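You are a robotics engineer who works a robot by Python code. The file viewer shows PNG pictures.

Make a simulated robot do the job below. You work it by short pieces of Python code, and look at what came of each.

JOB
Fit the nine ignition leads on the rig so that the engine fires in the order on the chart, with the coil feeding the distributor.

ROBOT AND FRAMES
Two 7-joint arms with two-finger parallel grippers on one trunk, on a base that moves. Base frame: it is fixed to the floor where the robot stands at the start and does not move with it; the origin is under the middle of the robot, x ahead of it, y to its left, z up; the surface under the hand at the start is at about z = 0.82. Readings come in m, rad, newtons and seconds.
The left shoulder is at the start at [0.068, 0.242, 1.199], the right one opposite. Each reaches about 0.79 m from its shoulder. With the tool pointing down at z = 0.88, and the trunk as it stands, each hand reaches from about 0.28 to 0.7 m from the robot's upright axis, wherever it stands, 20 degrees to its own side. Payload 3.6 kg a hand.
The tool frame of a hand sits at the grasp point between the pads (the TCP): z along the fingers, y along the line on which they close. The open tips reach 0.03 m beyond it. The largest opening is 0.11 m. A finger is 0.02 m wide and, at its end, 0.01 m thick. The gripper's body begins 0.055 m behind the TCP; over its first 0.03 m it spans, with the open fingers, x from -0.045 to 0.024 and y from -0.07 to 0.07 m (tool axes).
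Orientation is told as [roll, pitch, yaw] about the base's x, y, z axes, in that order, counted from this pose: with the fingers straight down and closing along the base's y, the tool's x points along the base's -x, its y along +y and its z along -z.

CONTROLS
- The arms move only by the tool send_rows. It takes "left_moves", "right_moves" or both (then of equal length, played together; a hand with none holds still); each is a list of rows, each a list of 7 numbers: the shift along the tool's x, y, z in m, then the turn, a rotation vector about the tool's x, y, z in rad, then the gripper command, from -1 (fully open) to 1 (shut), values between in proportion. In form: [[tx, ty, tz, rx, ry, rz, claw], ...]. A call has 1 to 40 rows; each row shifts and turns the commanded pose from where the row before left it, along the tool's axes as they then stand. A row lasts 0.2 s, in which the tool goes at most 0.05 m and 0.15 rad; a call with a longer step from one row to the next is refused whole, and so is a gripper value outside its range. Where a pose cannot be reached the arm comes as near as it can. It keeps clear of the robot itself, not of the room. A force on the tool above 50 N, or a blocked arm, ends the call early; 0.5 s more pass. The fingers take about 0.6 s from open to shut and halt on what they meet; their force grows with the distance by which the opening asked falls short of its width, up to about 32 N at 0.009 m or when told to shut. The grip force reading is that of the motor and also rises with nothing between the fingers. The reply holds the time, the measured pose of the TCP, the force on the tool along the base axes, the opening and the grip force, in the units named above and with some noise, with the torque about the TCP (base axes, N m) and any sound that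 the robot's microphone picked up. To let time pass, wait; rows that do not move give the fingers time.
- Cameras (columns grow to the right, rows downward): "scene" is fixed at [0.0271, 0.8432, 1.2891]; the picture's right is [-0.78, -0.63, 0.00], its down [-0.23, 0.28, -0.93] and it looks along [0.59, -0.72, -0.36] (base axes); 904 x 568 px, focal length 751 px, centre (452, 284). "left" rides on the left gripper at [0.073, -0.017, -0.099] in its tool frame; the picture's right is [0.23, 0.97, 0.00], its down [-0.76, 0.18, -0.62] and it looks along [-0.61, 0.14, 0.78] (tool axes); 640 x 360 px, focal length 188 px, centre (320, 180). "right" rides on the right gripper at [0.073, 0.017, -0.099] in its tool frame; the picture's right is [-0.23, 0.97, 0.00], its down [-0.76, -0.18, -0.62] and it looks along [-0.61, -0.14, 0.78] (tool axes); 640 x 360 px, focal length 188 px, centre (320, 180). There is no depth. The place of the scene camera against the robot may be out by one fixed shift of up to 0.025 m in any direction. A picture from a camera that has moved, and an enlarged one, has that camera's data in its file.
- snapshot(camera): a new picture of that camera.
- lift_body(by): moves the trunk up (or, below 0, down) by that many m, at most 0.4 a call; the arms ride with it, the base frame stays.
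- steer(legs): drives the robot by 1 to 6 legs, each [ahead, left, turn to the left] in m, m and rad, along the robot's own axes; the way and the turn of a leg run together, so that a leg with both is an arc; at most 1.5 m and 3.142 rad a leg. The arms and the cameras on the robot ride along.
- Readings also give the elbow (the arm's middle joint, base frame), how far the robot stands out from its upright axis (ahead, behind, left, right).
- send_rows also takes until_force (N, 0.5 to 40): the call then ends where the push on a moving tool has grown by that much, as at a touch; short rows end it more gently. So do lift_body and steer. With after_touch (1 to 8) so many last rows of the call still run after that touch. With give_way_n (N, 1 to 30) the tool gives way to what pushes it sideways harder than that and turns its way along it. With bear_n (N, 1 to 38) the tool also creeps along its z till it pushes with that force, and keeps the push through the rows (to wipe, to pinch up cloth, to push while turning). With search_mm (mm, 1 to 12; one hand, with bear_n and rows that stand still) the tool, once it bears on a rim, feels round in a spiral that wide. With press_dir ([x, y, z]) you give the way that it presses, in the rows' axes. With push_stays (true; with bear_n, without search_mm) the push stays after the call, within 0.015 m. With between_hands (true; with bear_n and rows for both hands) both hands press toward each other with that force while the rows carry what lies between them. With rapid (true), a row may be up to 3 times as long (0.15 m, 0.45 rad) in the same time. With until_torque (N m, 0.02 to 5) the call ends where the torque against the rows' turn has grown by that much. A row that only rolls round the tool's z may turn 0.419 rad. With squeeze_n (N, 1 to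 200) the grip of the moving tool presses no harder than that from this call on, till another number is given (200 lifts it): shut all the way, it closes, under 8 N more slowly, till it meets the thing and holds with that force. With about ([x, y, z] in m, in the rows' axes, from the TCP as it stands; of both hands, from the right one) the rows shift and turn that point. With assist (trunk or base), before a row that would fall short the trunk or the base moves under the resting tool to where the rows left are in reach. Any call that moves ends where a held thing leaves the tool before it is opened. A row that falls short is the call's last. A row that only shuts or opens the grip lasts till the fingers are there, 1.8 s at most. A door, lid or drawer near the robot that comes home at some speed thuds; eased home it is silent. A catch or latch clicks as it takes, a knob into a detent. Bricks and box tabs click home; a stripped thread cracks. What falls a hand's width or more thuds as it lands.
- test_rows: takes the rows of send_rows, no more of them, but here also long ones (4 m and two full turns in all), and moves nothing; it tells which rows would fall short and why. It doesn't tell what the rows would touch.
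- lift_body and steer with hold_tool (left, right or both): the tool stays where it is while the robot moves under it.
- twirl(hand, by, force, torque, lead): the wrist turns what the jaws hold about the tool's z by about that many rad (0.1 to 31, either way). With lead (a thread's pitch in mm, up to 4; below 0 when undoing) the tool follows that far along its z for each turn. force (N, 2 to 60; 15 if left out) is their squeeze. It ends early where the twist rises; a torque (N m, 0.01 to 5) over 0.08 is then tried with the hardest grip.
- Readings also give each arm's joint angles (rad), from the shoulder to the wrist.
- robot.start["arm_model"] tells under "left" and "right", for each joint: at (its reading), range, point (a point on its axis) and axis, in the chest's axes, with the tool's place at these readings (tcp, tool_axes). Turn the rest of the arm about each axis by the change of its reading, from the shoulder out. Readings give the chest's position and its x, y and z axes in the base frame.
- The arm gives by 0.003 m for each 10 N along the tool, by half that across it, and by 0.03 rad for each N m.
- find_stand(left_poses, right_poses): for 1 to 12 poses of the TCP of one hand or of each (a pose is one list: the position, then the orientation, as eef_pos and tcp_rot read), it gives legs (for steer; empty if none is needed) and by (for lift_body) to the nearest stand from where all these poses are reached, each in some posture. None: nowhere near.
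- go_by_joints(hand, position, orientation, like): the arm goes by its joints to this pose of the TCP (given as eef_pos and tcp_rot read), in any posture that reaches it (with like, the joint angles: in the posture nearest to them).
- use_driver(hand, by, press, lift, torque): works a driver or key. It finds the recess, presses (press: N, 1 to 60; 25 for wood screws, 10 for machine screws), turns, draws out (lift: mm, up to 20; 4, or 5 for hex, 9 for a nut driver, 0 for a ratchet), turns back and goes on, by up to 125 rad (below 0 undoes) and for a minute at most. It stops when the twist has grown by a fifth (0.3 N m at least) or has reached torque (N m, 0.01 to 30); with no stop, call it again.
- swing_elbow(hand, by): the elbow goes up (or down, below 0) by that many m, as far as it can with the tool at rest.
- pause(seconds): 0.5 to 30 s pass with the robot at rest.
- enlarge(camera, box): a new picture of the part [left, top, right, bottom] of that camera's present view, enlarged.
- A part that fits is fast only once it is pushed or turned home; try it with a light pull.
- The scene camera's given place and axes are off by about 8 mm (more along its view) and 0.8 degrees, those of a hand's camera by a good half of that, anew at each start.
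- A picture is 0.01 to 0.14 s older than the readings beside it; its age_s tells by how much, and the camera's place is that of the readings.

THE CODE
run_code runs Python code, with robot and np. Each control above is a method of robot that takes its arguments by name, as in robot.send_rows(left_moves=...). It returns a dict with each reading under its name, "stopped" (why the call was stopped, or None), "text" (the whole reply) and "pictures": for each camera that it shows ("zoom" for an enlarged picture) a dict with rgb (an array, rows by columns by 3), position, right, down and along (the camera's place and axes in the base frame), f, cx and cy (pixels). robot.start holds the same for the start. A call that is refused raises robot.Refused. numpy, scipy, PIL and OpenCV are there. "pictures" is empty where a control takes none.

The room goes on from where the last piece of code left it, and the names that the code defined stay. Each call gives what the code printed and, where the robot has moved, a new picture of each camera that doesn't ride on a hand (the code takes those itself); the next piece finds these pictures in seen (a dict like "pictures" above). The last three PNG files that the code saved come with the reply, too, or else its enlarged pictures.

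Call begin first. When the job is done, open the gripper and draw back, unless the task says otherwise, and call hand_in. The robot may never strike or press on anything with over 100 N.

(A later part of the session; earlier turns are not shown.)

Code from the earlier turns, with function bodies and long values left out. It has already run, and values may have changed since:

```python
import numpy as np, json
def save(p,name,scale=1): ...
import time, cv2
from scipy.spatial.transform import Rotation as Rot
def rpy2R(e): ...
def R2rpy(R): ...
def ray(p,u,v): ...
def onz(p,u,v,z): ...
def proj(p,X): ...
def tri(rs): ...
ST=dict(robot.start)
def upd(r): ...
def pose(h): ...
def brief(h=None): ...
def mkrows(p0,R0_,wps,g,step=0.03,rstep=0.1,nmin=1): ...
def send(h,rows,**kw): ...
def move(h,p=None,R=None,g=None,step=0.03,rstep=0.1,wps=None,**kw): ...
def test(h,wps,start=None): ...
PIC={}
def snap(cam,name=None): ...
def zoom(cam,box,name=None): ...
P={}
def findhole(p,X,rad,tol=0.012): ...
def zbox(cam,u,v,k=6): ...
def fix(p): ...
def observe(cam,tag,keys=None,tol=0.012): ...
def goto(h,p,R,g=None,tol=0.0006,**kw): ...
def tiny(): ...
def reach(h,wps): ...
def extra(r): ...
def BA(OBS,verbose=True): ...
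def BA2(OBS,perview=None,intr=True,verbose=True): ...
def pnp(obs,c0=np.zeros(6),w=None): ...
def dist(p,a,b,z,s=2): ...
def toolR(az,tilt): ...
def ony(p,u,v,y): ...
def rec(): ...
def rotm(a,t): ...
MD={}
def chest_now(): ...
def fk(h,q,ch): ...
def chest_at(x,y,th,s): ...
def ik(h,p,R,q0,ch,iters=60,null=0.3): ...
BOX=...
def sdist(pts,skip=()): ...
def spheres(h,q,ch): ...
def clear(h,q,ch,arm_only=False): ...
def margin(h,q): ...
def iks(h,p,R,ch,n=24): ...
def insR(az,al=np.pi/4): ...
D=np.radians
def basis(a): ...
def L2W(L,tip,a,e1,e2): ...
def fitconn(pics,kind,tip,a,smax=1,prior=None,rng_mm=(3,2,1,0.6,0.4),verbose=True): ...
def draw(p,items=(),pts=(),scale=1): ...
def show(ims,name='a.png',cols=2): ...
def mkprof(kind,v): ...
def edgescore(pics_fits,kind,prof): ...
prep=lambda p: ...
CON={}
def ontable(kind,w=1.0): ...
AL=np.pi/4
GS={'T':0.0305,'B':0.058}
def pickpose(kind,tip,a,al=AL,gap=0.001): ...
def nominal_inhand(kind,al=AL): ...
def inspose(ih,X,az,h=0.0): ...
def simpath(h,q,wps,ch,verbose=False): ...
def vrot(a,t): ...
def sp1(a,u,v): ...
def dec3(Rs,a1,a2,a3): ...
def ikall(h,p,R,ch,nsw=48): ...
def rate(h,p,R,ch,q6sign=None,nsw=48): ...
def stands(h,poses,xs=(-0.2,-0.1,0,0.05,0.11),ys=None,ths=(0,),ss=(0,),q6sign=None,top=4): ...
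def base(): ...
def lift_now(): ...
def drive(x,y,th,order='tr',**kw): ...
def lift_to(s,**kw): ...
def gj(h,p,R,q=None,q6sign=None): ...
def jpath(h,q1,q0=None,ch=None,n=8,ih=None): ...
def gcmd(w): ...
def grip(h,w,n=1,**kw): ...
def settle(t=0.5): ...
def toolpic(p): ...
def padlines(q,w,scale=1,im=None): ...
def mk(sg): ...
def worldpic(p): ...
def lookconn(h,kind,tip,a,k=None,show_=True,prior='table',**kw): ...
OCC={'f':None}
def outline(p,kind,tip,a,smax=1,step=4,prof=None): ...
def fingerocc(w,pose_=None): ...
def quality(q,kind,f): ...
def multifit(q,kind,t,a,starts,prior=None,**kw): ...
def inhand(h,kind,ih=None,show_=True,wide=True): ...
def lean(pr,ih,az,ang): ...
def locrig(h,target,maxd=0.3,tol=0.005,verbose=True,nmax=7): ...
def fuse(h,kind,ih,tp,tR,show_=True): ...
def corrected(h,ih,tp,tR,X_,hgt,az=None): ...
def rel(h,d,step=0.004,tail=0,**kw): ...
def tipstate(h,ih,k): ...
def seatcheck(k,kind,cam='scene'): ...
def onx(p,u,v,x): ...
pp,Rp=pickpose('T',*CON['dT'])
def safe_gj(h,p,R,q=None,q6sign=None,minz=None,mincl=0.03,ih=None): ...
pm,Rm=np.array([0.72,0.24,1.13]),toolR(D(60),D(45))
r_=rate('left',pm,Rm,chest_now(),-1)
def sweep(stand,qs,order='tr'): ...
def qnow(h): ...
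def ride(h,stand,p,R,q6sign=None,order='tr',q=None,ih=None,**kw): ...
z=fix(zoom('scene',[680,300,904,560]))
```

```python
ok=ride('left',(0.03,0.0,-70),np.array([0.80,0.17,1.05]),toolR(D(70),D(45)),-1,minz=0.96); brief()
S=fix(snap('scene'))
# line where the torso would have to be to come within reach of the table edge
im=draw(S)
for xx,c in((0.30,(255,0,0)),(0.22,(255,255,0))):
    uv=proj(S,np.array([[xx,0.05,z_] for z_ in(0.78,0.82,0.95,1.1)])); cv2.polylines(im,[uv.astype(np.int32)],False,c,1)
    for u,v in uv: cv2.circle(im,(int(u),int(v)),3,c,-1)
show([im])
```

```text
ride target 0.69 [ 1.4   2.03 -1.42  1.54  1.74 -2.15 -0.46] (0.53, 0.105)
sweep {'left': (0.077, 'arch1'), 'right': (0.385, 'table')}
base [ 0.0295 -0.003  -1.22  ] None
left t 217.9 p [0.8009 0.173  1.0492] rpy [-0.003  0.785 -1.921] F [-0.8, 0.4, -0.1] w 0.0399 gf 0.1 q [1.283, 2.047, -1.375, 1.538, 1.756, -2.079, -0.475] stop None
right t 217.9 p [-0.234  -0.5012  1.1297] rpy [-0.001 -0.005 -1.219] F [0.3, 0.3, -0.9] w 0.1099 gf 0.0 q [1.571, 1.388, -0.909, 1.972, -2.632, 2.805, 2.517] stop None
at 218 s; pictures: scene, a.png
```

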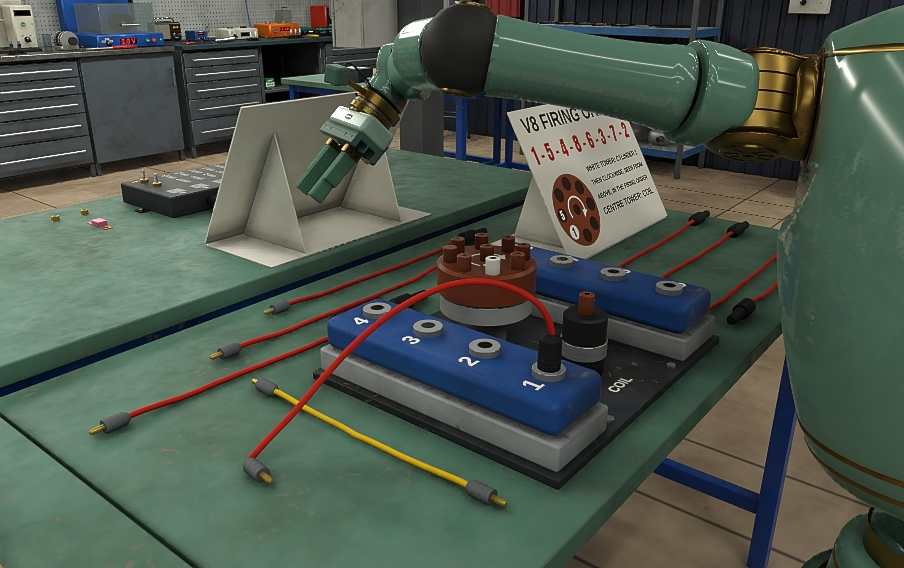

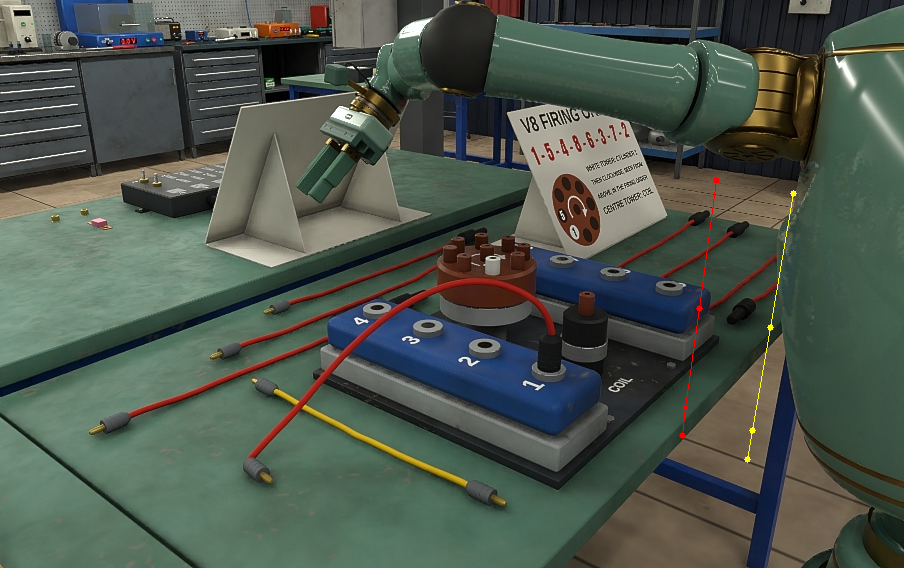

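```python
drive(0.108,0.0,-70); lift_to(-0.05); brief('left')
pp,Rp=pickpose('T',*CON['dT']); pre=pp+[0,0,0.05]
r_=rate('left',pre,Rp,chest_now(),-1); print(r_)
print(simpath('left',qnow('left'),[(pre,Rp),(pp,Rp)],chest_now(),True))
if safe_gj('left',pre,Rp,r_[1],mincl=0.02):
    grip('left',0.034); settle(); brief('left'); print(clear('left',qnow('left'),chest_now(),True))
    f=lookconn('left','T',*CON['dT'],rng_mm=(6,4,3,2,1,0.6))
```

```text
base [ 0.1072  0.0025 -1.219 ] None
lift -0.05 None
left t 220.5 p [0.8777 0.176  1.0205] rpy [-0.001  0.784 -1.916] F [0.4, -0.1, 0.6] w 0.0399 gf 0.0 q [0.536, 2.201, -1.197, 1.553, 1.908, -1.457, -0.628] stop None
(1.0, array([ 0.2512,  1.738 , -0.9265,  1.0277,  2.0095, -1.6533, -0.4259]), 0.83, 0.117, array([0.663 , 0.0993, 1.1772]))
    [ 0.38  1.72 -1.01  1.03  1.98 -1.69 -0.41] 0.0002 0.47 (0.106, 'och')
    [ 0.38  1.59 -1.    0.92  1.9  -1.64 -0.42] 0.0002 0.47 (0.078, 'dist')
(array([ 0.3756,  1.5909, -0.9993,  0.9202,  1.897 , -1.6412, -0.4233]), 0.0002, 0.47, (0.078, 'dist'))
left t 223.0 p [0.908  0.1637 0.8989] rpy [ 0.002  0.783 -1.594] F [-0.9, -0.2, 0.0] w 0.0341 gf 0.1 q [0.288, 1.735, -0.955, 1.03, 2.002, -1.658, -0.422] stop None
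(0.106, 'och')
T tip [0.91   0.2088 0.8285] axis [ 0.027  1.    -0.   ] n 124 inl 0.94 med 0.006
at 223 s; pictures: scene, a.png
```

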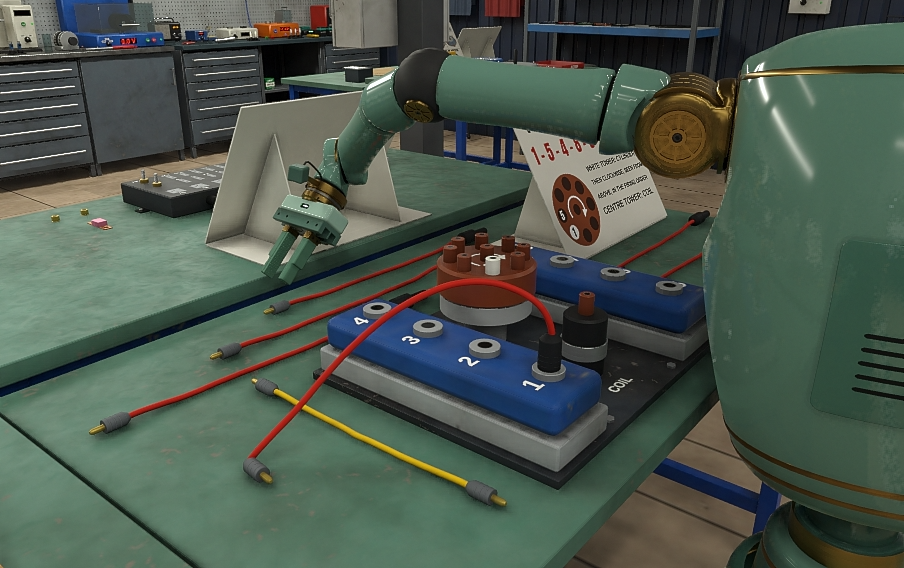

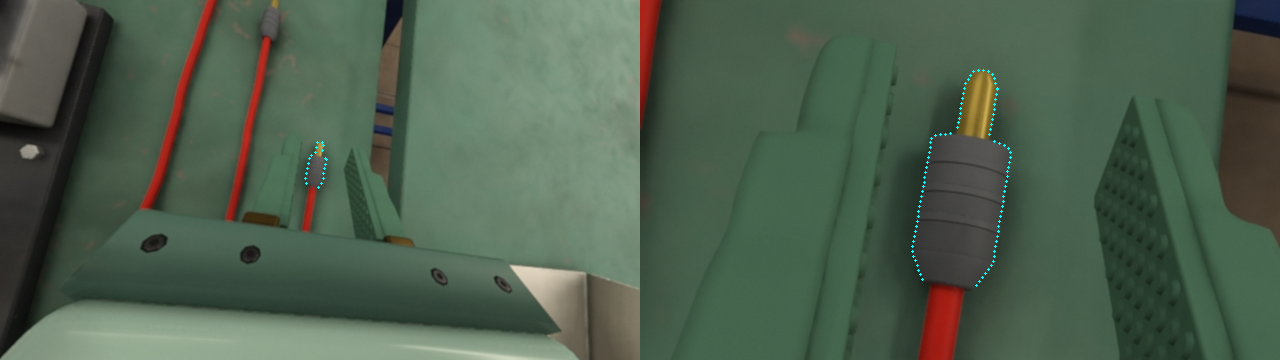

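```python
GS['T']=0.032
def weak(kind):
    z0=0.82+(0.0085 if kind=='T' else 0.0125)
    return lambda t,a: np.array([((t-GS[kind]*a)[2]-z0)*1000*0.03,0.0])
def pick(h,kind,f,al=AL):
    pp,Rp=pickpose(kind,*f,al=al)
    move(h,pp+[0,0,0.018],Rp,step=0.01); settle()
    OCC['f']=fingerocc(ST[h+'_width'],pose(h))
    try: f2=lookconn(h,kind,*f,prior=weak(kind),show_=False)
    finally: OCC['f']=None
    ql=quality(PIC['last'],kind,f2); PIC['pre']=draw(PIC['last'],[(kind,*f2)])
    if np.linalg.norm(f2[0]-f[0])>0.006 or ql<0.5: print('connector not where expected',ql); show([PIC['pre']]); return None
    pp,Rp=pickpose(kind,*f2,al=al)
    move(h,pp+[0,0,0.005],Rp,step=0.005)
    r=rel(h,[0,0,-0.009],step=0.0015,until_force=2.5)
    p0,Rc=pose(h); print('corner z',(p0+Rc@[-0.01,0,0.03])[2].round(4),'F',ST[h+'_contact_force'])
    if (p0+Rc@[-0.01,0,0.03])[2]>0.825: print('touch too high'); return None
    if r['stopped']: rel(h,[0,0,0.0008])
    grip(h,0.0); settle(); print('width',ST[h+'_width'])
    rel(h,[0,0,0.015],step=0.005); settle()
    return inhand(h,kind)
IH=pick('left','T',f); brief('left')
```

```text
T tip [0.9089 0.2064 0.8289] axis [ 0.027  1.    -0.016] n 123 inl 0.97 med 0.009
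  >> stopped in row 7 (left hand): the force on the tool changed by as much as was asked; the commanded pose now lies on the row's line, as far along as the tool got
corner z 0.8212 F [0.7, 0.0, 1.4]
width 0.0146
T tip [ 0.0178 -0.0004  0.048 ] axis [ 0.706 -0.007  0.708] n 68 inl 1.0 med 0.013
  quality 0.95
  in-hand angle 44.9 grasp pt [-0.0048 -0.0002  0.0254]
left t 231.0 p [0.9099 0.1619 0.8636] rpy [-0.008  0.794 -1.609] F [0.1, 0.0, 0.9] w 0.0146 gf 32.1 q [0.29, 1.621, -0.913, 0.937, 1.916, -1.658, -0.431] stop None
at 231 s; pictures: scene, a.png
```

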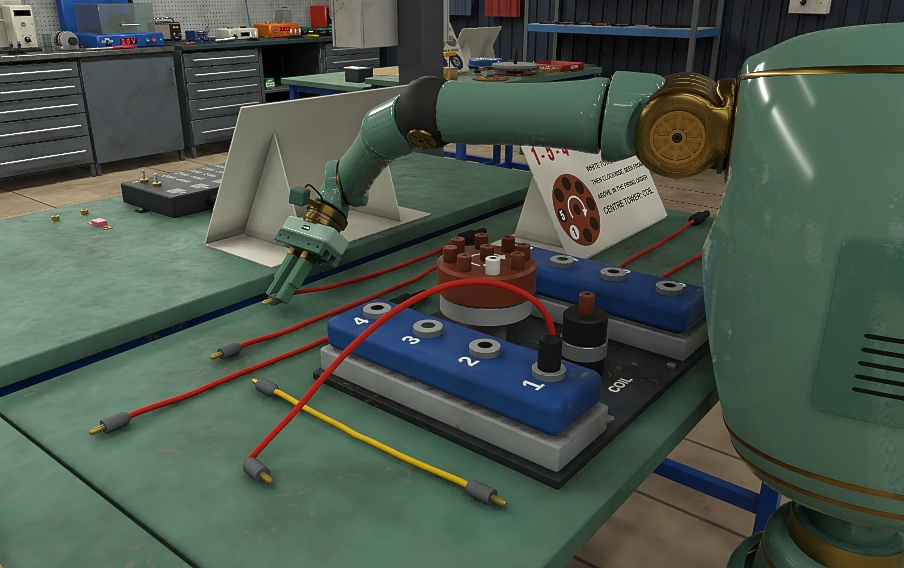

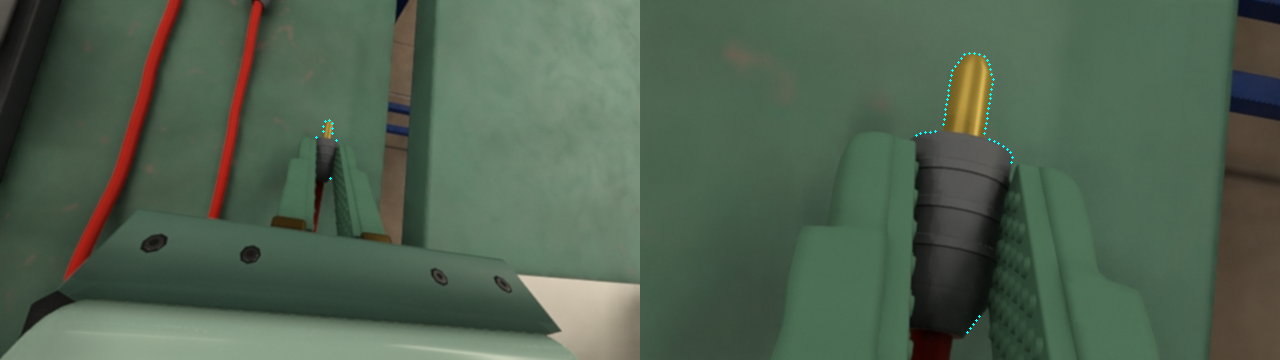

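```python
p0,Rc=pose('left')
wps=[(np.array([0.90,0.20,0.93]),Rc),(np.array([0.89,0.27,1.03]),Rc),(np.array([0.88,0.27,1.12]),Rc)]
print(simpath('left',qnow('left'),wps,chest_now(),True))
if reach('left',wps): move('left',wps=wps,step=0.015)
settle(1); brief('left')
tgt=lean(inspose(IH,(0.86,0.14,1.22),D(-10)),IH,D(-90),D(15))
r_=rate('left',*tgt,chest_now(),-1); print(r_); jpath('left',r_[1],ih=IH,n=6); tiny()
```

```text
[ 0.25  1.88 -1.11  1.11  2.1  -1.5  -0.54] 0.0001 0.69 (0.109, 'och')
    [ 0.42  2.11 -1.35  1.14  2.21 -1.45 -0.79] 0.0001 0.46 (0.109, 'och')
    [ 0.44  2.26 -1.28  1.14  2.29 -1.61 -0.85] 0.0001 0.3 (0.109, 'och')
(array([ 0.4428,  2.2613, -1.2754,  1.1361,  2.2929, -1.615 , -0.8549]), 0.0001, 0.3, (0.109, 'och'))
left t 237.0 p [0.8795 0.2697 1.1212] rpy [-0.008  0.794 -1.609] F [-0.4, -0.1, -0.2] w 0.0145 gf 32.3 q [0.431, 2.267, -1.281, 1.14, 2.304, -1.602, -0.864] stop None
(0.52, array([ 1.7424,  2.1066, -0.6462,  1.7001,  2.0187, -2.4501,  1.1465]), 0.41, 0.065, array([0.5761, 0.237 , 1.1723]))
   [0.879 0.27  1.12 ] z [ 0.02  0.71 -0.7 ] (0.154, 'arch1') tip [0.88  0.317 1.099] [0.03 1.   0.01]
   [0.877 0.224 1.098] z [ 0.05  0.59 -0.81] (0.144, 'arch1') tip [0.876 0.267 1.07 ] [-0.08  0.98 -0.16]
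   [0.877 0.179 1.1  ] z [ 0.12  0.47 -0.87] (0.134, 'arch1') tip [0.876 0.216 1.065] [-0.15  0.93 -0.33]
   [0.876 0.141 1.123] z [ 0.23  0.36 -0.9 ] (0.12, 'arch1') tip [0.878 0.173 1.083] [-0.19  0.85 -0.5 ]
   [0.871 0.117 1.164] z [ 0.38  0.24 -0.89] (0.101, 'arch1') tip [0.878 0.142 1.12 ] [-0.19  0.71 -0.68]
   [0.86  0.113 1.214] z [ 0.54  0.14 -0.83] (0.082, 'arch1') tip [0.873 0.13  1.168] [-0.13  0.52 -0.85]
   [0.839 0.132 1.266] z [ 0.7   0.07 -0.71] (0.065, 'arch1') tip [0.86 0.14 1.22] [ 0.    0.26 -0.97]
at 237 s; pictures: scene, z.png
```

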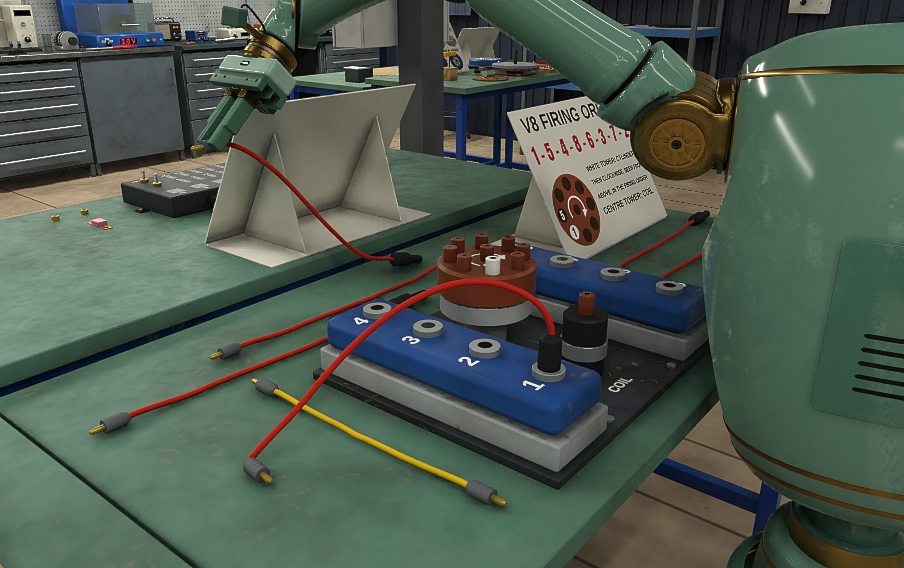

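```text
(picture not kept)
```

```python
if safe_gj('left',*tgt,r_[1],ih=IH,minz=1.05): settle(2); brief('left')
for az in(0,-20,20):
    print(az); stands('left',[inspose(IH,P['t8'],D(az),-0.015),inspose(IH,P['t8']+[0.05,0,0],D(az),0.25)],xs=(-0.05,0,0.05),ys=(-0.2,-0.1,0,0.1),ths=(-40,-20,0),ss=(0,),q6sign=-1,top=2)
save(snap('left'),'a.png')
```

```text
left t 241.7 p [0.8392 0.132  1.2657] rpy [ 0.352 -0.707 -0.418] F [-0.3, 0.7, 0.0] w 0.0145 gf 31.9 q [1.262, 2.496, -0.768, 1.7, 2.03, -1.658, 0.838] stop None
0
0.78 (-0.05, -0.2, 0, 0) (array([ 1.7,  0.8, -1.8,  1.5,  1.2, -1. ,  1.4]), 0.73, 0.078) (array([ 2.2,  0.5, -1.7,  1. ,  1.9, -1.3,  0.9]), 0.81, 0.214)
0.77 (0, -0.2, 0, 0) (array([ 1.8,  0.9, -1.9,  1.8,  1.1, -1.1,  1.5]), 0.64, 0.078) (array([ 2. ,  0.7, -1.4,  1.3,  1.7, -1.6,  1.1]), 0.94, 0.171)
-20
0.71 (-0.05, 0.0, -40, 0) (array([ 0. ,  1.9, -0.3,  2.1,  0.9, -0.9,  1.7]), 0.57, 0.084) (array([ 1.9,  1.4, -1.2,  1.7,  1.8, -1.9,  1.2]), 0.96, 0.11)
0.68 (0.05, 0.0, 0, 0) (array([ 1.9,  0.5, -2. ,  1.9,  1.1, -1.1,  1.7]), 0.6, 0.068) (array([ 2.1,  0.5, -1.5,  1.5,  1.8, -1.5,  1.2]), 0.85, 0.17)
20
0.86 (-0.05, -0.2, 0, 0) (array([ 1.7,  0.6, -1.8,  1.5,  1.2, -1.3,  1.9]), 0.73, 0.087) (array([ 2.1,  0.4, -1.7,  0.9,  1.7, -1.6,  1.4]), 0.73, 0.218)
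0.81 (0, -0.1, 0, 0) (array([ 1.8,  0.5, -1.9,  1.7,  1.3, -1.6,  2.2]), 0.66, 0.088) (array([ 2. ,  0.3, -1.5,  1.2,  1.7, -1.9,  1.8]), 0.73, 0.185)
at 244 s; pictures: scene, a.png
```

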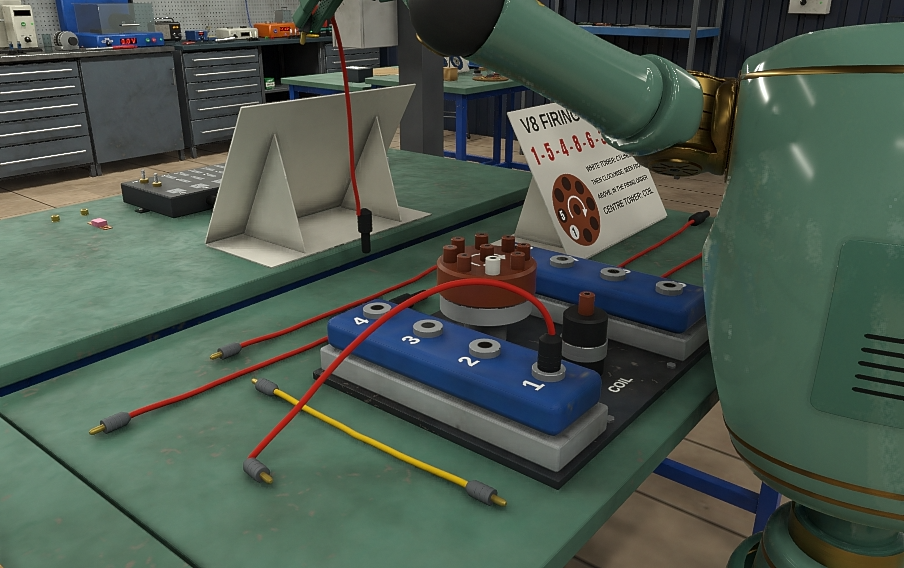

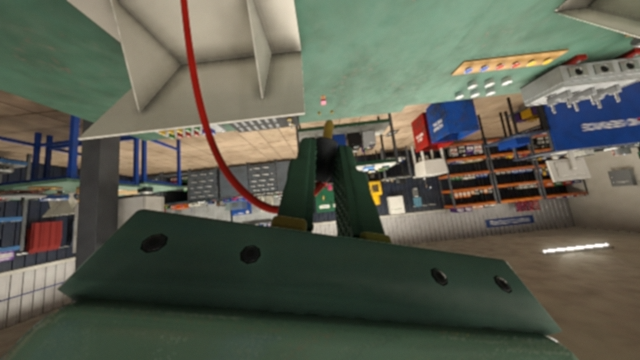

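```python
p0,Rc=pose('left'); print(qnow('left'))
s1=0.10
A=(p0+[0,0,0.15],Rc,chest_at(0.107,0,D(-70),s1)); B=(p0+[-0.107,0,0.15],Rc,chest_at(0,0,D(-70),s1))
C_=(B[0],Rc,chest_at(0,0,D(-35),s1)); tg=lean(inspose(IH,(0.64,0.08,1.37),D(-20)),IH,D(-90),D(10))
E_=(*tg,chest_at(0,0,D(-35),s1)); F_=(*tg,chest_at(0,0,0,s1))
print(simpath('left',qnow('left'),[A,B,C_,E_,F_],chest_now(),True))
for w in(A,B,C_,E_,F_): print(rate('left',*w,-1))
ihB=nominal_inhand('B')
for s in(0.1,0.05,0):
  for st in[(0,0,0),(0.05,-0.05,0),(0,-0.1,0)]:
    ch=chest_at(st[0],st[1],D(st[2]),s)
    print(s,st,[ (r[0] if r else None) for r in [rate('left',*inspose(IH,P['t8'],D(-20),-0.015),ch,-1),rate('left',*inspose(IH,(0.60,0.02,1.25),D(-20)),ch,-1),rate('right',*inspose(ihB,P['w8'],D(45),-0.04),ch,1),rate('right',*inspose(ihB,P['w8'],D(20),-0.04),ch,1)]])
tiny()
```

```text
[ 1.262  2.496 -0.768  1.7    2.03  -1.658  0.838]
    [ 1.15  2.36 -0.7   1.68  1.98 -1.78  0.96] 0.0001 0.09 (0.132, 'arch1')
    [ 1.15  2.36 -0.7   1.68  1.98 -1.78  0.96] 0.0001 0.09 (0.132, 'arch1')
    [-0.29  2.26  0.54  1.41  2.01 -1.49  1.  ] 0.0001 0.09 (0.132, 'arch1')
    [-0.06  2.19  0.56  1.82  2.13 -1.58  1.21] 0.0001 0.09 (0.132, 'arch1')
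    [-0.87  2.56  1.38  1.27  2.04 -1.46  0.98] 0.148 0.0 (0.132, 'arch1')
(array([-0.8728,  2.5606,  1.3757,  1.2667,  2.0351, -1.4631,  0.9817]), 0.148, 0.0, (0.132, 'arch1'))
(0.66, array([ 1.4753,  2.1043, -0.6409,  1.6831,  1.9555, -2.2752,  1.128 ]), 0.46, 0.219, array([0.563 , 0.265 , 1.3467]))
(0.66, array([ 1.4753,  2.1043, -0.6409,  1.6831,  1.9555, -2.2752,  1.128 ]), 0.46, 0.219, array([0.456 , 0.265 , 1.3467]))
(0.94, array([ 2.2493,  1.0862, -1.6087,  1.4054,  1.7994, -2.0341,  1.1595]), 0.72, 0.251, array([0.4413, 0.3065, 1.3978]))
(0.8, array([ 2.3804,  1.1644, -1.6181,  1.8173,  2.1139, -2.172 ,  1.4759]), 0.59, 0.254, array([0.4245, 0.3336, 1.4009]))
(0.9, array([ 2.1684,  0.2807, -1.5905,  1.1448,  1.97  , -1.5964,  0.9603]), 0.68, 0.32, array([0.3107, 0.3001, 1.4558]))
0.1 (0, 0, 0) [0.74, 1.01, 0.67, 0.36]
0.1 (0.05, -0.05, 0) [0.72, 1.04, 0.58, 0.17]
0.1 (0, -0.1, 0) [0.75, 1.05, 0.48, 0.49]
0.05 (0, 0, 0) [0.7, 1.0, 0.52, 0.41]
0.05 (0.05, -0.05, 0) [0.69, 1.05, 0.65, 0.23]
0.05 (0, -0.1, 0) [0.7, 1.05, 0.43, 0.52]
0 (0, 0, 0) [0.64, 0.97, 0.47, 0.48]
0 (0.05, -0.05, 0) [0.67, 1.04, 0.72, 0.33]
0 (0, -0.1, 0) [0.63, 1.05, 0.52, 0.54]
at 244 s; pictures: z.png
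```

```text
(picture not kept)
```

```python
lift_to(0.10); brief('left')
drive(0.0,-0.0,-70); 
drive(*base()[:2],-40,hold_tool='left'); brief('left')
r=upd(robot.swing_elbow(hand='left',by=0.15)); extra(r); brief('left')
if safe_gj('left',*tg,q6sign=-1,ih=IH):
    brief('left'); drive(*base()[:2],0,hold_tool='left'); brief()
tiny()
```

```text
lift 0.1 None
left t 250.0 p [0.8381 0.1313 1.415 ] rpy [ 0.349 -0.709 -0.411] F [0.8, 1.0, -0.3] w 0.0145 gf 31.7 q [0.897, 2.562, -0.801, 1.691, 2.07, -1.4, 0.827] stop None
base [-0.0005 -0.0004 -1.227 ] None
base [ 0.0047  0.0002 -0.678 ] None
left t 257.0 p [0.7313 0.1426 1.4153] rpy [ 0.349 -0.711 -0.395] F [-0.2, 0.2, -0.6] w 0.0145 gf 31.9 q [-0.045, 2.435, 0.042, 1.477, 2.168, -1.206, 0.887] stop None
  >> left hand out of reach, approached as far as the arm can: row 1
left t 258.3 p [0.7328 0.144  1.4158] rpy [ 0.349 -0.711 -0.395] F [-0.2, 0.3, -0.1] w 0.0145 gf 32.0 q [-0.047, 2.541, -0.082, 1.477, 2.269, -1.075, 0.799] stop None
gj target 0.73 [ 2.44  1.24 -1.64  1.86  2.17 -2.27  1.55] (0.53, 0.246)
unsafe joint path 1.202 (0.191, 'arch1')
   [0.731 0.145 1.416] z [ 0.7   0.08 -0.71] (0.29, 'arch1') tip [0.752 0.153 1.37 ] [-0.    0.25 -0.97]
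   [0.694 0.29  1.392] z [ 0.61  0.09 -0.79] (0.282, 'arch1') tip [0.709 0.293 1.344] [-0.12  0.03 -0.99]
   [0.665 0.333 1.316] z [ 0.49 -0.04 -0.87] (0.261, 'arch1') tip [0.673 0.327 1.266] [-0.25 -0.18 -0.95]
   [0.657 0.288 1.259] z [ 0.39 -0.2  -0.9 ] (0.231, 'arch1') tip [0.659 0.275 1.21 ] [-0.37 -0.27 -0.89]
   [0.656 0.203 1.26 ] z [ 0.34 -0.27 -0.9 ] (0.191, 'arch1') tip [0.656 0.19  1.21 ] [-0.42 -0.2  -0.89]
   [0.647 0.124 1.318] z [ 0.43 -0.23 -0.87] (0.208, 'arch1') tip [0.653 0.116 1.268] [-0.3  -0.02 -0.95]
   [0.62  0.079 1.417] z [ 0.67 -0.11 -0.74] (0.236, 'arch1') tip [0.64 0.08 1.37] [-0.    0.17 -0.98]
at 259 s; pictures: scene, z.png
```

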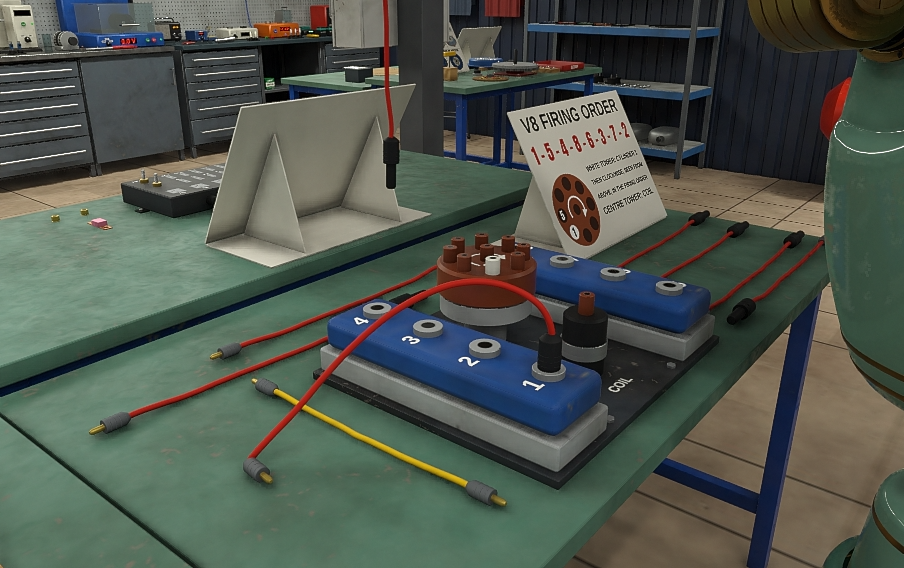

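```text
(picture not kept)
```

```python
def allrate(h,p,R,ch,nsw=60):
    Q,E=ikall(h,p,R,ch,nsw)
    if not len(Q): return Q,np.zeros(0)
    lo,hi=MD[h]['lim'].T; M=np.minimum(Q-lo,hi-Q); M[:,3]=np.minimum((hi[3]-Q[:,3])*1.5,Q[:,3]-0.2); mg=M.min(1)
    sh=ch[0]+ch[1]@MD[h]['pt'][1]; wr=np.array(p)-0.19*R[:,2]
    pts=np.stack([sh+(E-sh)*0.6,E]+[E+(wr-E)*t for t in(0.33,0.66)],1); r=np.array([0.07,0.08,0.065,0.06])
    cl=np.min([ (v.reshape(len(Q),4)-r).min(1) for v in sdist(pts.reshape(-1,3)).values()],0)
    tors=(np.linalg.norm(pts[:,1:,:2]-ch[0][:2],axis=2)-0.24).min(1)
    cost=np.maximum(0,0.7-mg)**2*1.0+np.maximum(0,0.08-cl)*10+(cl<0.01)*5+np.maximum(0,0.04-tors)*20+np.maximum(0,Q[:,2]+0.7)*0.15
    return Q,cost
def interp(p,R,wps,step=0.03,rstep=0.12):
    out=[]
    for p1,R1 in wps:
        p1=np.array(p1,float); rv=Rot.from_matrix(R.T@R1).as_rotvec(); n=int(np.ceil(max(1,np.linalg.norm(p1-p)/step,np.linalg.norm(rv)/rstep)))
        out+=[(p+(p1-p)*i/n,R@Rot.from_rotvec(rv*i/n).as_matrix()) for i in range(1,n+1)]; p,R=p1,R1
    return out
def plan(h,wps,q0=None,ch=None,hold=8,verbose=True):
    ch=ch or chest_now(); q0=qnow(h) if q0 is None else q0; p,R,_,_=fk(h,q0,ch)
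    poses=[(p,R)]*hold+interp(p,R,wps); poses+=[poses[-1]]*4
    Qp=q0[None]; c=np.zeros(1); back=[]; Qs=[]; cache={}
    for i,ps in enumerate(poses):
        if id(ps) not in cache: cache[id(ps)]=allrate(h,*ps,ch)
        Q,cost=cache[id(ps)]
        if not len(Q):
            if verbose: print('no ik at',i,len(poses),ps[0].round(3))
            return None
        d=np.abs(Qp[:,None]-Q[None]); T=c[:,None]+(d**2).sum(2)*1.0+(d.max(2)>0.7)*100
        back.append(T.argmin(0)); c=T.min(0)+cost*(10 if i==len(poses)-1 else 1); Qp=Q; Qs.append(Q)
    j=c.argmin(); tot=c[j]; path=[]
    for i in range(len(poses)-1,-1,-1): path.append(Qs[i][j]); j=back[i][j]
    path=np.array([q0]+path[::-1]); mg=min(margin(h,q) for q in path[1:]); cl=min(clear(h,q,ch) for q in path[1:])
    if verbose: print('plan cost',round(tot,1),'min margin',round(mg,2),'clear',cl,'end',path[-1].round(2),round(margin(h,path[-1]),2))
    if tot>=100: return None
    return path,[(p,R)]+poses
def follow(h,pl,tol=0.025):
    path,poses=pl; ch=chest_now(); i=0; Pts=np.array([ps[0] for ps in poses]); n=0
    while i<len(path)-1:
        q0=qnow(h); best=i+1
        for j in range(i+1,len(path)):
            ok=True
            for t in(0.25,0.5,0.75):
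                p_,R_,_,_=fk(h,q0+t*(path[j]-q0),ch); ds=np.linalg.norm(Pts[i:j+1]-p_,axis=1); k=ds.argmin()
                if ds[k]>tol or min(Rot.from_matrix(R_.T@poses[m][1]).magnitude() for m in range(i,j+1))>0.25: ok=False; break
            if ok: best=j
            elif j>best+4: break
        r=gj(h,*poses[best],path[best]); n+=1
        dq=np.abs(qnow(h)-path[best]).max()
        if dq>0.3: print('  posture differs by',round(dq,2),qnow(h).round(2),path[best].round(2))
        if r['stopped']: return False
        i=best
    print('followed in',n,'steps'); return True
pl=plan('left',[tg])
if pl: print(pl[0][::2].round(2))
tiny()
```

```text
plan cost 6.9 min margin 0.23 clear (0.256, 'arch1') end [ 0.02  2.09  0.56  1.86  2.13 -1.73  1.29] 0.47
[[-0.05  2.54 -0.08  1.48  2.27 -1.08  0.8 ]
 [-0.11  2.21  0.36  1.48  2.01 -1.51  1.03]
 [-0.23  2.09  0.62  1.48  1.94 -1.7   1.1 ]
 [-0.23  2.09  0.62  1.48  1.94 -1.7   1.1 ]
 [-0.23  2.09  0.62  1.48  1.94 -1.7   1.1 ]
 [-0.1   2.09  0.56  1.65  2.02 -1.72  1.18]
 [-0.01  2.09  0.55  1.8   2.09 -1.73  1.25]
 [ 0.02  2.09  0.56  1.86  2.13 -1.73  1.29]
 [ 0.02  2.09  0.56  1.86  2.13 -1.73  1.29]]
at 259 s; pictures: z.png
```

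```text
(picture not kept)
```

```python
def plan(h,wps,q0=None,ch=None,hold=8,verbose=True,qend=None,nsw=90):
    ch=ch or chest_now(); q0=qnow(h) if q0 is None else q0; p,R,_,_=fk(h,q0,ch)
    poses=[(p,R)]*hold+interp(p,R,wps); poses+=[poses[-1]]*hold
    Qp=q0[None]; c=np.zeros(1); back=[]; Qs=[]; cache={}
    for i,ps in enumerate(poses):
        if id(ps) not in cache: cache[id(ps)]=allrate(h,*ps,ch,nsw)
        Q,cost=cache[id(ps)]
        if not len(Q):
            if verbose: print('no ik at',i,len(poses),ps[0].round(3))
            return None
        d=np.abs(Qp[:,None]-Q[None]); T=c[:,None]+(d**2).sum(2)*1.0+(d.max(2)>0.8)*1000
        back.append(T.argmin(0)); c=T.min(0)+cost*(10 if i==len(poses)-1 else 1); Qp=Q; Qs.append(Q)
    if qend is not None: c=c+20*((Qp-qend)**2).sum(1)
    j=c.argmin(); tot=c[j]; path=[]
    for i in range(len(poses)-1,-1,-1): path.append(Qs[i][j]); j=back[i][j]
    path=np.array([q0]+path[::-1]); mg=min(margin(h,q) for q in path[1:]); cl=min(clear(h,q,ch) for q in path[1:])
    if verbose: print('plan cost',round(tot,1),'min margin',round(mg,2),'clear',cl,'end',path[-1].round(2),round(margin(h,path[-1]),2))
    if tot>=1000: return None
    return path,[(p,R)]+poses
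qe=rate('left',*tg,chest_now(),-1)[1]
pl=plan('left',[tg],qend=qe,hold=14)
if pl: print(pl[0][::3].round(2))
tiny()
```

```text
plan cost 227.1 min margin 0.2 clear (0.255, 'arch1') end [ 0.17  2.32  0.23  1.86  2.18 -1.4   1.12] 0.25
[[-0.05  2.54 -0.08  1.48  2.27 -1.08  0.8 ]
 [-0.13  2.19  0.4   1.48  1.99 -1.54  1.04]
 [-0.26  2.07  0.67  1.48  1.93 -1.73  1.11]
 [-0.26  2.07  0.67  1.48  1.93 -1.73  1.11]
 [-0.26  2.07  0.67  1.48  1.93 -1.73  1.11]
 [-0.19  2.07  0.64  1.57  1.97 -1.75  1.15]
 [-0.04  2.07  0.6   1.8   2.09 -1.77  1.27]
 [-0.01  2.07  0.61  1.86  2.13 -1.77  1.31]
 [-0.01  2.07  0.61  1.86  2.13 -1.77  1.31]
 [-0.01  2.07  0.61  1.86  2.13 -1.77  1.31]
 [ 0.04  2.12  0.51  1.86  2.14 -1.69  1.27]
 [ 0.17  2.32  0.23  1.86  2.18 -1.4   1.12]]
at 259 s; pictures: z.png
```

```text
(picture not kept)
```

```python
lift_to(0.27); brief('left')
tg2=(tg[0]+[-0.02,0,0.15],tg[1])
if safe_gj('left',*tg2,q6sign=-1,ih=IH,minz=1.35):
    brief('left'); drive(*base()[:2],0,hold_tool='left'); brief()
tiny()
```

```text
lift 0.27 None
left t 265.2 p [0.7322 0.1432 1.5853] rpy [ 0.349 -0.711 -0.395] F [-1.1, 0.8, -0.9] w 0.0145 gf 32.3 q [-0.188, 2.443, 0.098, 1.393, 2.183, -1.211, 0.869] stop None
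gj target 0.84 [ 2.34  1.25 -1.63  1.92  2.13 -2.24  1.58] (0.63, 0.412)
Traceback (most recent call last):
  File "code56", line 4, in <module>
    if safe_gj('left',*tg2,q6sign=-1,ih=IH,minz=1.35):
       ~~~~~~~^^^^^^^^^^^^^^^^^^^^^^^^^^^^^^^^^^^^^^^
  File "code44", line 16, in safe_gj
    r=gj(h,p,R,q); return not r['stopped']
  File "code23", line 18, in gj
    r=upd(robot.go_by_joints(hand=h,position=[float(x) for x in p],orientation=[float(x) for x in R2rpy(R)],like=[float(x) for x in q])); extra(r)
          ~~~~~~~~~~~~~~~~~~^^^^^^^^^^^^^^^^^^^^^^^^^^^^^^^^^^^^^^^^^^^^^^^^^^^^^^^^^^^^^^^^^^^^^^^^^^^^^^^^^^^^^^^^^^^^^^^^^^^^^^^^^^^
Refused: it found no way there; nothing moved
at 266 s; pictures: scene
```

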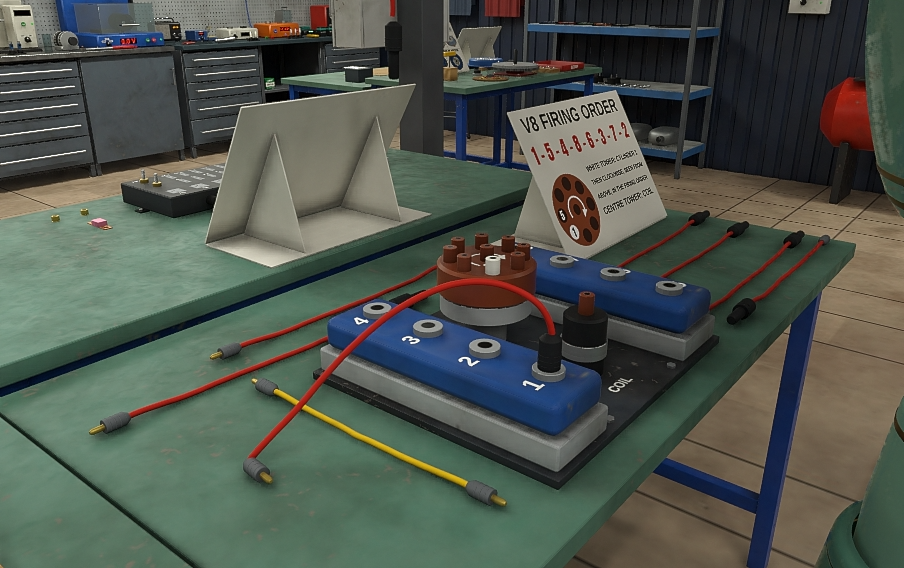

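```python
def gjline(h,q,n=3):
    q0=qnow(h)
    for i in range(1,n+1):
        qq=q0+(q-q0)*i/n; p_,R_,_,_=fk(h,qq,chest_now()); r=gj(h,p_,R_,qq); print(qnow(h).round(2),qq.round(2))
        if r['stopped']: return False
    return True
qe=rate('left',*tg2,chest_now(),-1)[1]; jpath('left',qe,ih=IH,n=6)
if gjline('left',qe,4):
    drive(*base()[:2],0,hold_tool='left'); brief()
tiny()
```

```text
[0.731 0.142 1.586] z [ 0.7   0.08 -0.71] (0.447, 'arch1') tip [0.752 0.151 1.54 ] [-0.    0.25 -0.97]
   [0.695 0.288 1.566] z [ 0.62  0.11 -0.78] (0.439, 'arch1') tip [0.711 0.293 1.517] [-0.11  0.07 -0.99]
   [0.664 0.336 1.493] z [ 0.51  0.01 -0.86] (0.404, 'scam') tip [0.674 0.332 1.443] [-0.24 -0.13 -0.96]
   [0.652 0.295 1.435] z [ 0.41 -0.14 -0.9 ] (0.378, 'scam') tip [0.656 0.285 1.385] [-0.35 -0.22 -0.91]
   [0.646 0.21  1.431] z [ 0.37 -0.22 -0.9 ] (0.362, 'arch1') tip [0.647 0.198 1.381] [-0.39 -0.17 -0.91]
   [0.631 0.128 1.481] z [ 0.46 -0.2  -0.87] (0.376, 'arch1') tip [0.637 0.121 1.431] [-0.28 -0.01 -0.96]
   [0.6   0.079 1.567] z [ 0.67 -0.11 -0.74] (0.4, 'arch1') tip [0.62 0.08 1.52] [-0.    0.17 -0.98]
[ 0.44  2.15 -0.35  1.53  2.17 -1.45  1.04] [ 0.44  2.14 -0.33  1.53  2.17 -1.47  1.05]
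[ 1.    1.87 -0.73  1.66  2.17 -1.67  1.2 ] [ 1.07  1.84 -0.77  1.66  2.16 -1.72  1.23]
[ 1.31  1.55 -0.8   1.8   2.14 -1.98  1.41] [ 1.71  1.54 -1.2   1.79  2.15 -1.98  1.4 ]
[ 2.26  1.25 -1.55  1.93  2.14 -2.27  1.61] [ 2.34  1.25 -1.63  1.92  2.13 -2.24  1.58]
base [ 0.0037  0.0008 -0.021 ] None
left t 284.1 p [0.5993 0.0657 1.5734] rpy [ 0.223 -0.71  -0.523] F [-0.5, -1.7, -0.3] w 0.0145 gf 32.0 q [1.979, 0.293, -1.4, 1.208, 1.848, -1.724, 1.04] stop None
right t 284.1 p [ 0.376  -0.4265  1.4223] rpy [-0.002 -0.006 -0.021] F [0.0, 0.0, -0.5] w 0.1099 gf 0.0 q [1.576, 1.258, -1.108, 1.784, -2.63, 2.71, 2.531] stop None
at 284 s; pictures: scene, z.png
```

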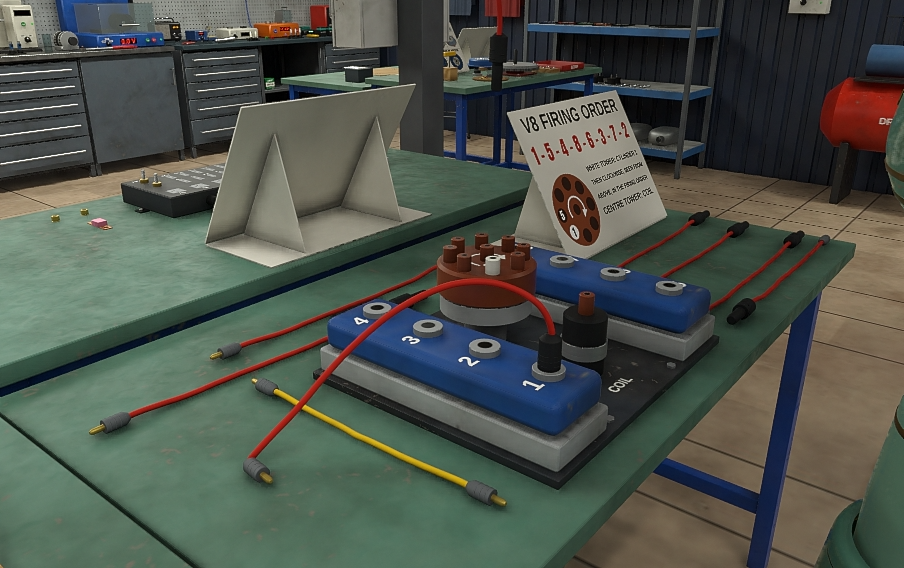

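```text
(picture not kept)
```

```python
lift_to(0.10); brief()
ihB2=(np.array([0,0,0.018])+0.060*np.array([0.7071,0,0.7071]),np.array([0.7071,0,0.7071]))
for az in(30,45,60,75):
    for s6 in(1,-1):
        ps=inspose(ihB2,P['w8'],D(az),-0.04); r_=rate('right',*ps,chest_now(),s6)
        print(az,s6,r_[0],r_[1].round(2),r_[2:4],clear('right',r_[1],chest_now()))
tiny()
```

```text
lift 0.1 None
left t 291.0 p [0.599  0.0655 1.402 ] rpy [ 0.224 -0.712 -0.524] F [0.2, -1.0, -0.6] w 0.0145 gf 31.7 q [1.976, 0.314, -1.271, 1.311, 1.829, -1.868, 1.147] stop None
right t 291.0 p [ 0.3745 -0.426   1.2525] rpy [-0.002 -0.006 -0.023] F [-0.9, 0.0, -0.9] w 0.1099 gf 0.0 q [1.628, 1.312, -1.089, 1.857, -2.608, 2.728, 2.543] stop None
30 1 0.67 [ 1.38  0.36 -1.9   1.18 -2.37  0.47 -2.46] (0.47, 0.169) (0.029, 'vr')
30 -1 0.98 [ 1.01  0.36 -1.21  1.18  0.97 -0.8   0.53] (0.76, 0.143) (0.029, 'vr')
45 1 0.69 [ 0.91  0.28 -0.88  1.05 -2.34  0.93  2.5 ] (0.5, 0.143) (0.047, 'vr')
45 -1 0.97 [ 1.02  0.35 -1.15  1.05  1.41 -0.78 -0.1 ] (0.75, 0.153) (0.046, 'vr')
60 1 0.81 [ 1.16  0.31 -1.35  0.8  -1.54  0.83  2.  ] (0.6, 0.167) (0.054, 'vr')
60 -1 0.81 [ 1.16  0.31 -1.35  0.8   2.04 -0.83 -0.71] (0.6, 0.167) (0.054, 'vr')
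Traceback (most recent call last):
  File "code58", line 7, in <module>
    print(az,s6,r_[0],r_[1].round(2),r_[2:4],clear('right',r_[1],chest_now()))
                ~~^^^
TypeError: 'NoneType' object is not subscriptable
at 291 s; pictures: scene
```

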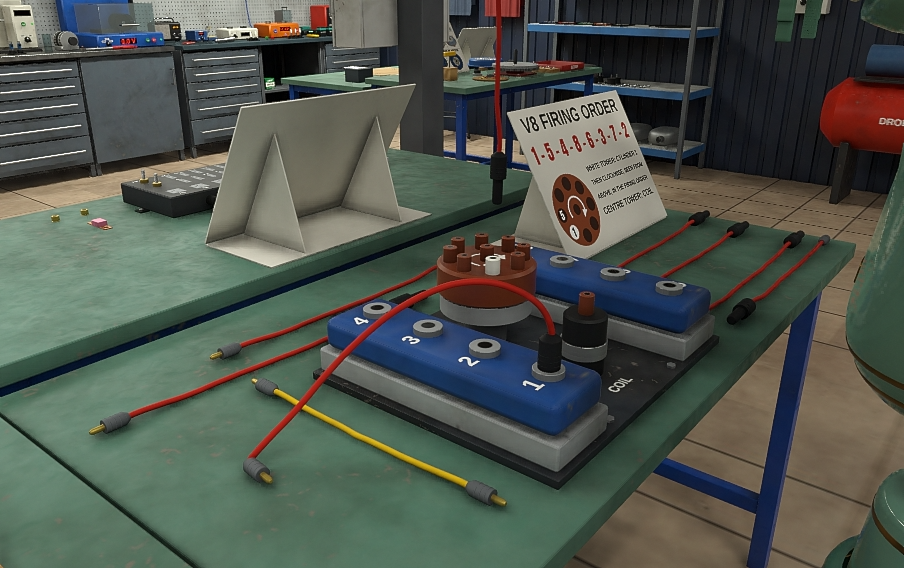

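```python
def pathcheck(h,q,ih=None):
    ch=chest_now(); q0=qnow(h); zs=[];cs=[]; o='right' if h=='left' else 'left'; So,ro=spheres(o,qnow(o),ch); dm=9
    for t in np.linspace(0,1,17):
        qq=q0+t*(q-q0); p_,R_,_,_=fk(h,qq,ch); zs.append((p_+R_@(ih[0] if ih is not None else np.array([0,0,0.03])))[2]); cs.append(clear(h,qq,ch))
        Sh,rh=spheres(h,qq,ch); dm=min(dm,(np.linalg.norm(Sh[:,None]-So[None],axis=2)-rh[:,None]-ro[None]).min())
    return round(float(min(zs)),3),min(cs),round(float(dm),3)
def gjline(h,q,n=3):
    q0=qnow(h)
    for i in range(1,n+1):
        qq=q0+(q-q0)*i/n; p_,R_,_,_=fk(h,qq,chest_now()); r=gj(h,p_,R_,qq)
        if np.abs(qnow(h)-qq).max()>0.3: print('posture differs',qnow(h).round(2),qq.round(2))
        if r['stopped']: return False
    return True
ps=inspose(ihB2,(0.52,-0.20,1.0),D(45)); r_=rate('right',*ps,chest_now(),-1); print(r_); print(pathcheck('right',r_[1])); jpath('right',r_[1],n=6)
tiny()
```

```text
(1.04, array([ 1.0993,  1.0294, -1.1978,  1.9298,  1.4877, -0.9216,  0.304 ]), 0.88, 0.32, array([ 0.2006, -0.4972,  1.214 ]))
(1.052, (0.192, 'vr'), 0.238)
   [ 0.375 -0.427  1.252] z [ 0.01 -0.   -1.  ] (0.399, 'ch4')
   [ 0.397 -0.341  1.227] z [ 0.01  0.35 -0.94] (0.335, 'ch4')
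   [ 0.41  -0.234  1.254] z [ 0.    0.8  -0.59] (0.329, 'ch4')
   [ 0.449 -0.179  1.319] z [ 0.16  0.99 -0.05] (0.317, 'ch4')
   [ 0.529 -0.192  1.325] z [0.55 0.81 0.2 ] (0.273, 'ch4')
   [ 0.576 -0.217  1.217] z [ 0.81  0.57 -0.15] (0.22, 'ch4')
   [ 0.511 -0.209  1.073] z [ 0.5   0.5  -0.71] (0.192, 'vr')
at 291 s; pictures: z.png
```

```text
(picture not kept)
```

```python
gjline('right',r_[1],4); grip('right',0.056); settle(2); brief('right')
pr=worldpic(snap('right')); S=fix(snap('scene')); save(pr,'a.png',1.5)
```

```text
right t 306.9 p [ 0.5087 -0.2081  1.0728] rpy [ 0.    -0.782  0.79 ] F [0.0, -0.1, -0.2] w 0.0554 gf 0.0 q [1.084, 1.028, -1.18, 1.934, 1.487, -0.935, 0.304] stop None
at 308 s; pictures: scene, a.png
```

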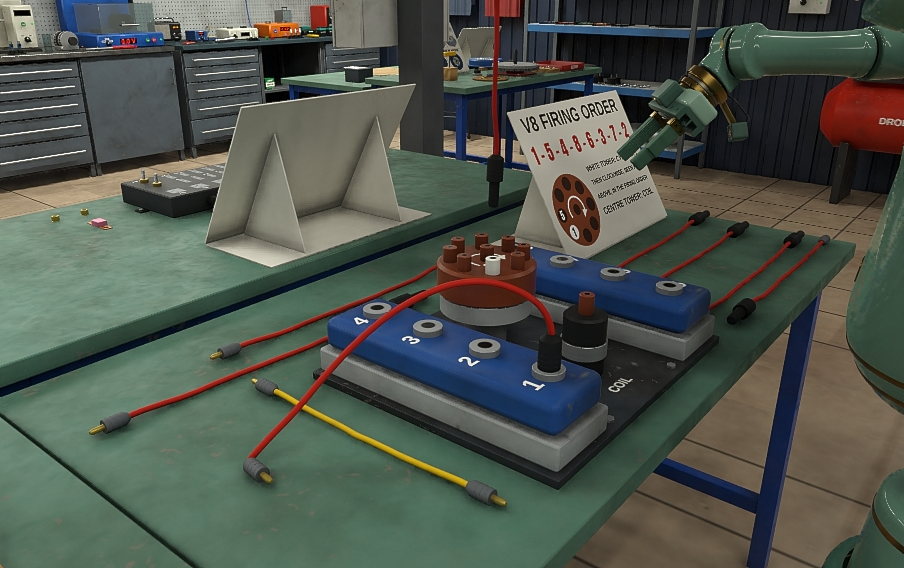

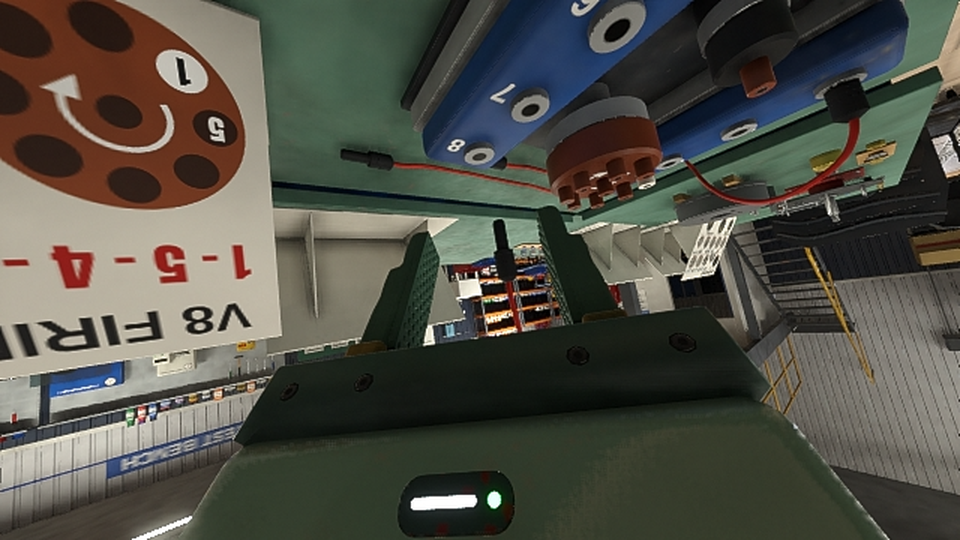

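```python
X_,e=tri([ray(S,493,207),ray(pr,500/1.5,220/1.5)]); print(X_,e)
dn=np.array([0,0,-1.])
f=(X_,dn)
for i in range(5):
    settle(0.7); f=lookconn('right','B',f[0],dn,prior=lambda t,a: (a-dn)*2,rng_mm=(8,5,3,2,1,0.6))
```

```text
[ 0.6677 -0.0493  0.9846] [0.0006, 0.0006]
B tip [ 0.6686 -0.0519  0.9863] axis [ 0.033  0.035 -0.999] n 145 inl 0.88 med 0.036
B tip [ 0.6688 -0.0514  0.9859] axis [ 0.025  0.031 -0.999] n 145 inl 0.83 med 0.044
B tip [ 0.669  -0.0519  0.9868] axis [ 0.024  0.03  -0.999] n 145 inl 0.86 med 0.052
B tip [ 0.6689 -0.0517  0.9861] axis [ 0.03   0.034 -0.999] n 145 inl 0.88 med 0.027
B tip [ 0.6693 -0.0506  0.9858] axis [ 0.024  0.029 -0.999] n 144 inl 0.88 med 0.023
at 324 s; pictures: scene, a.png
```

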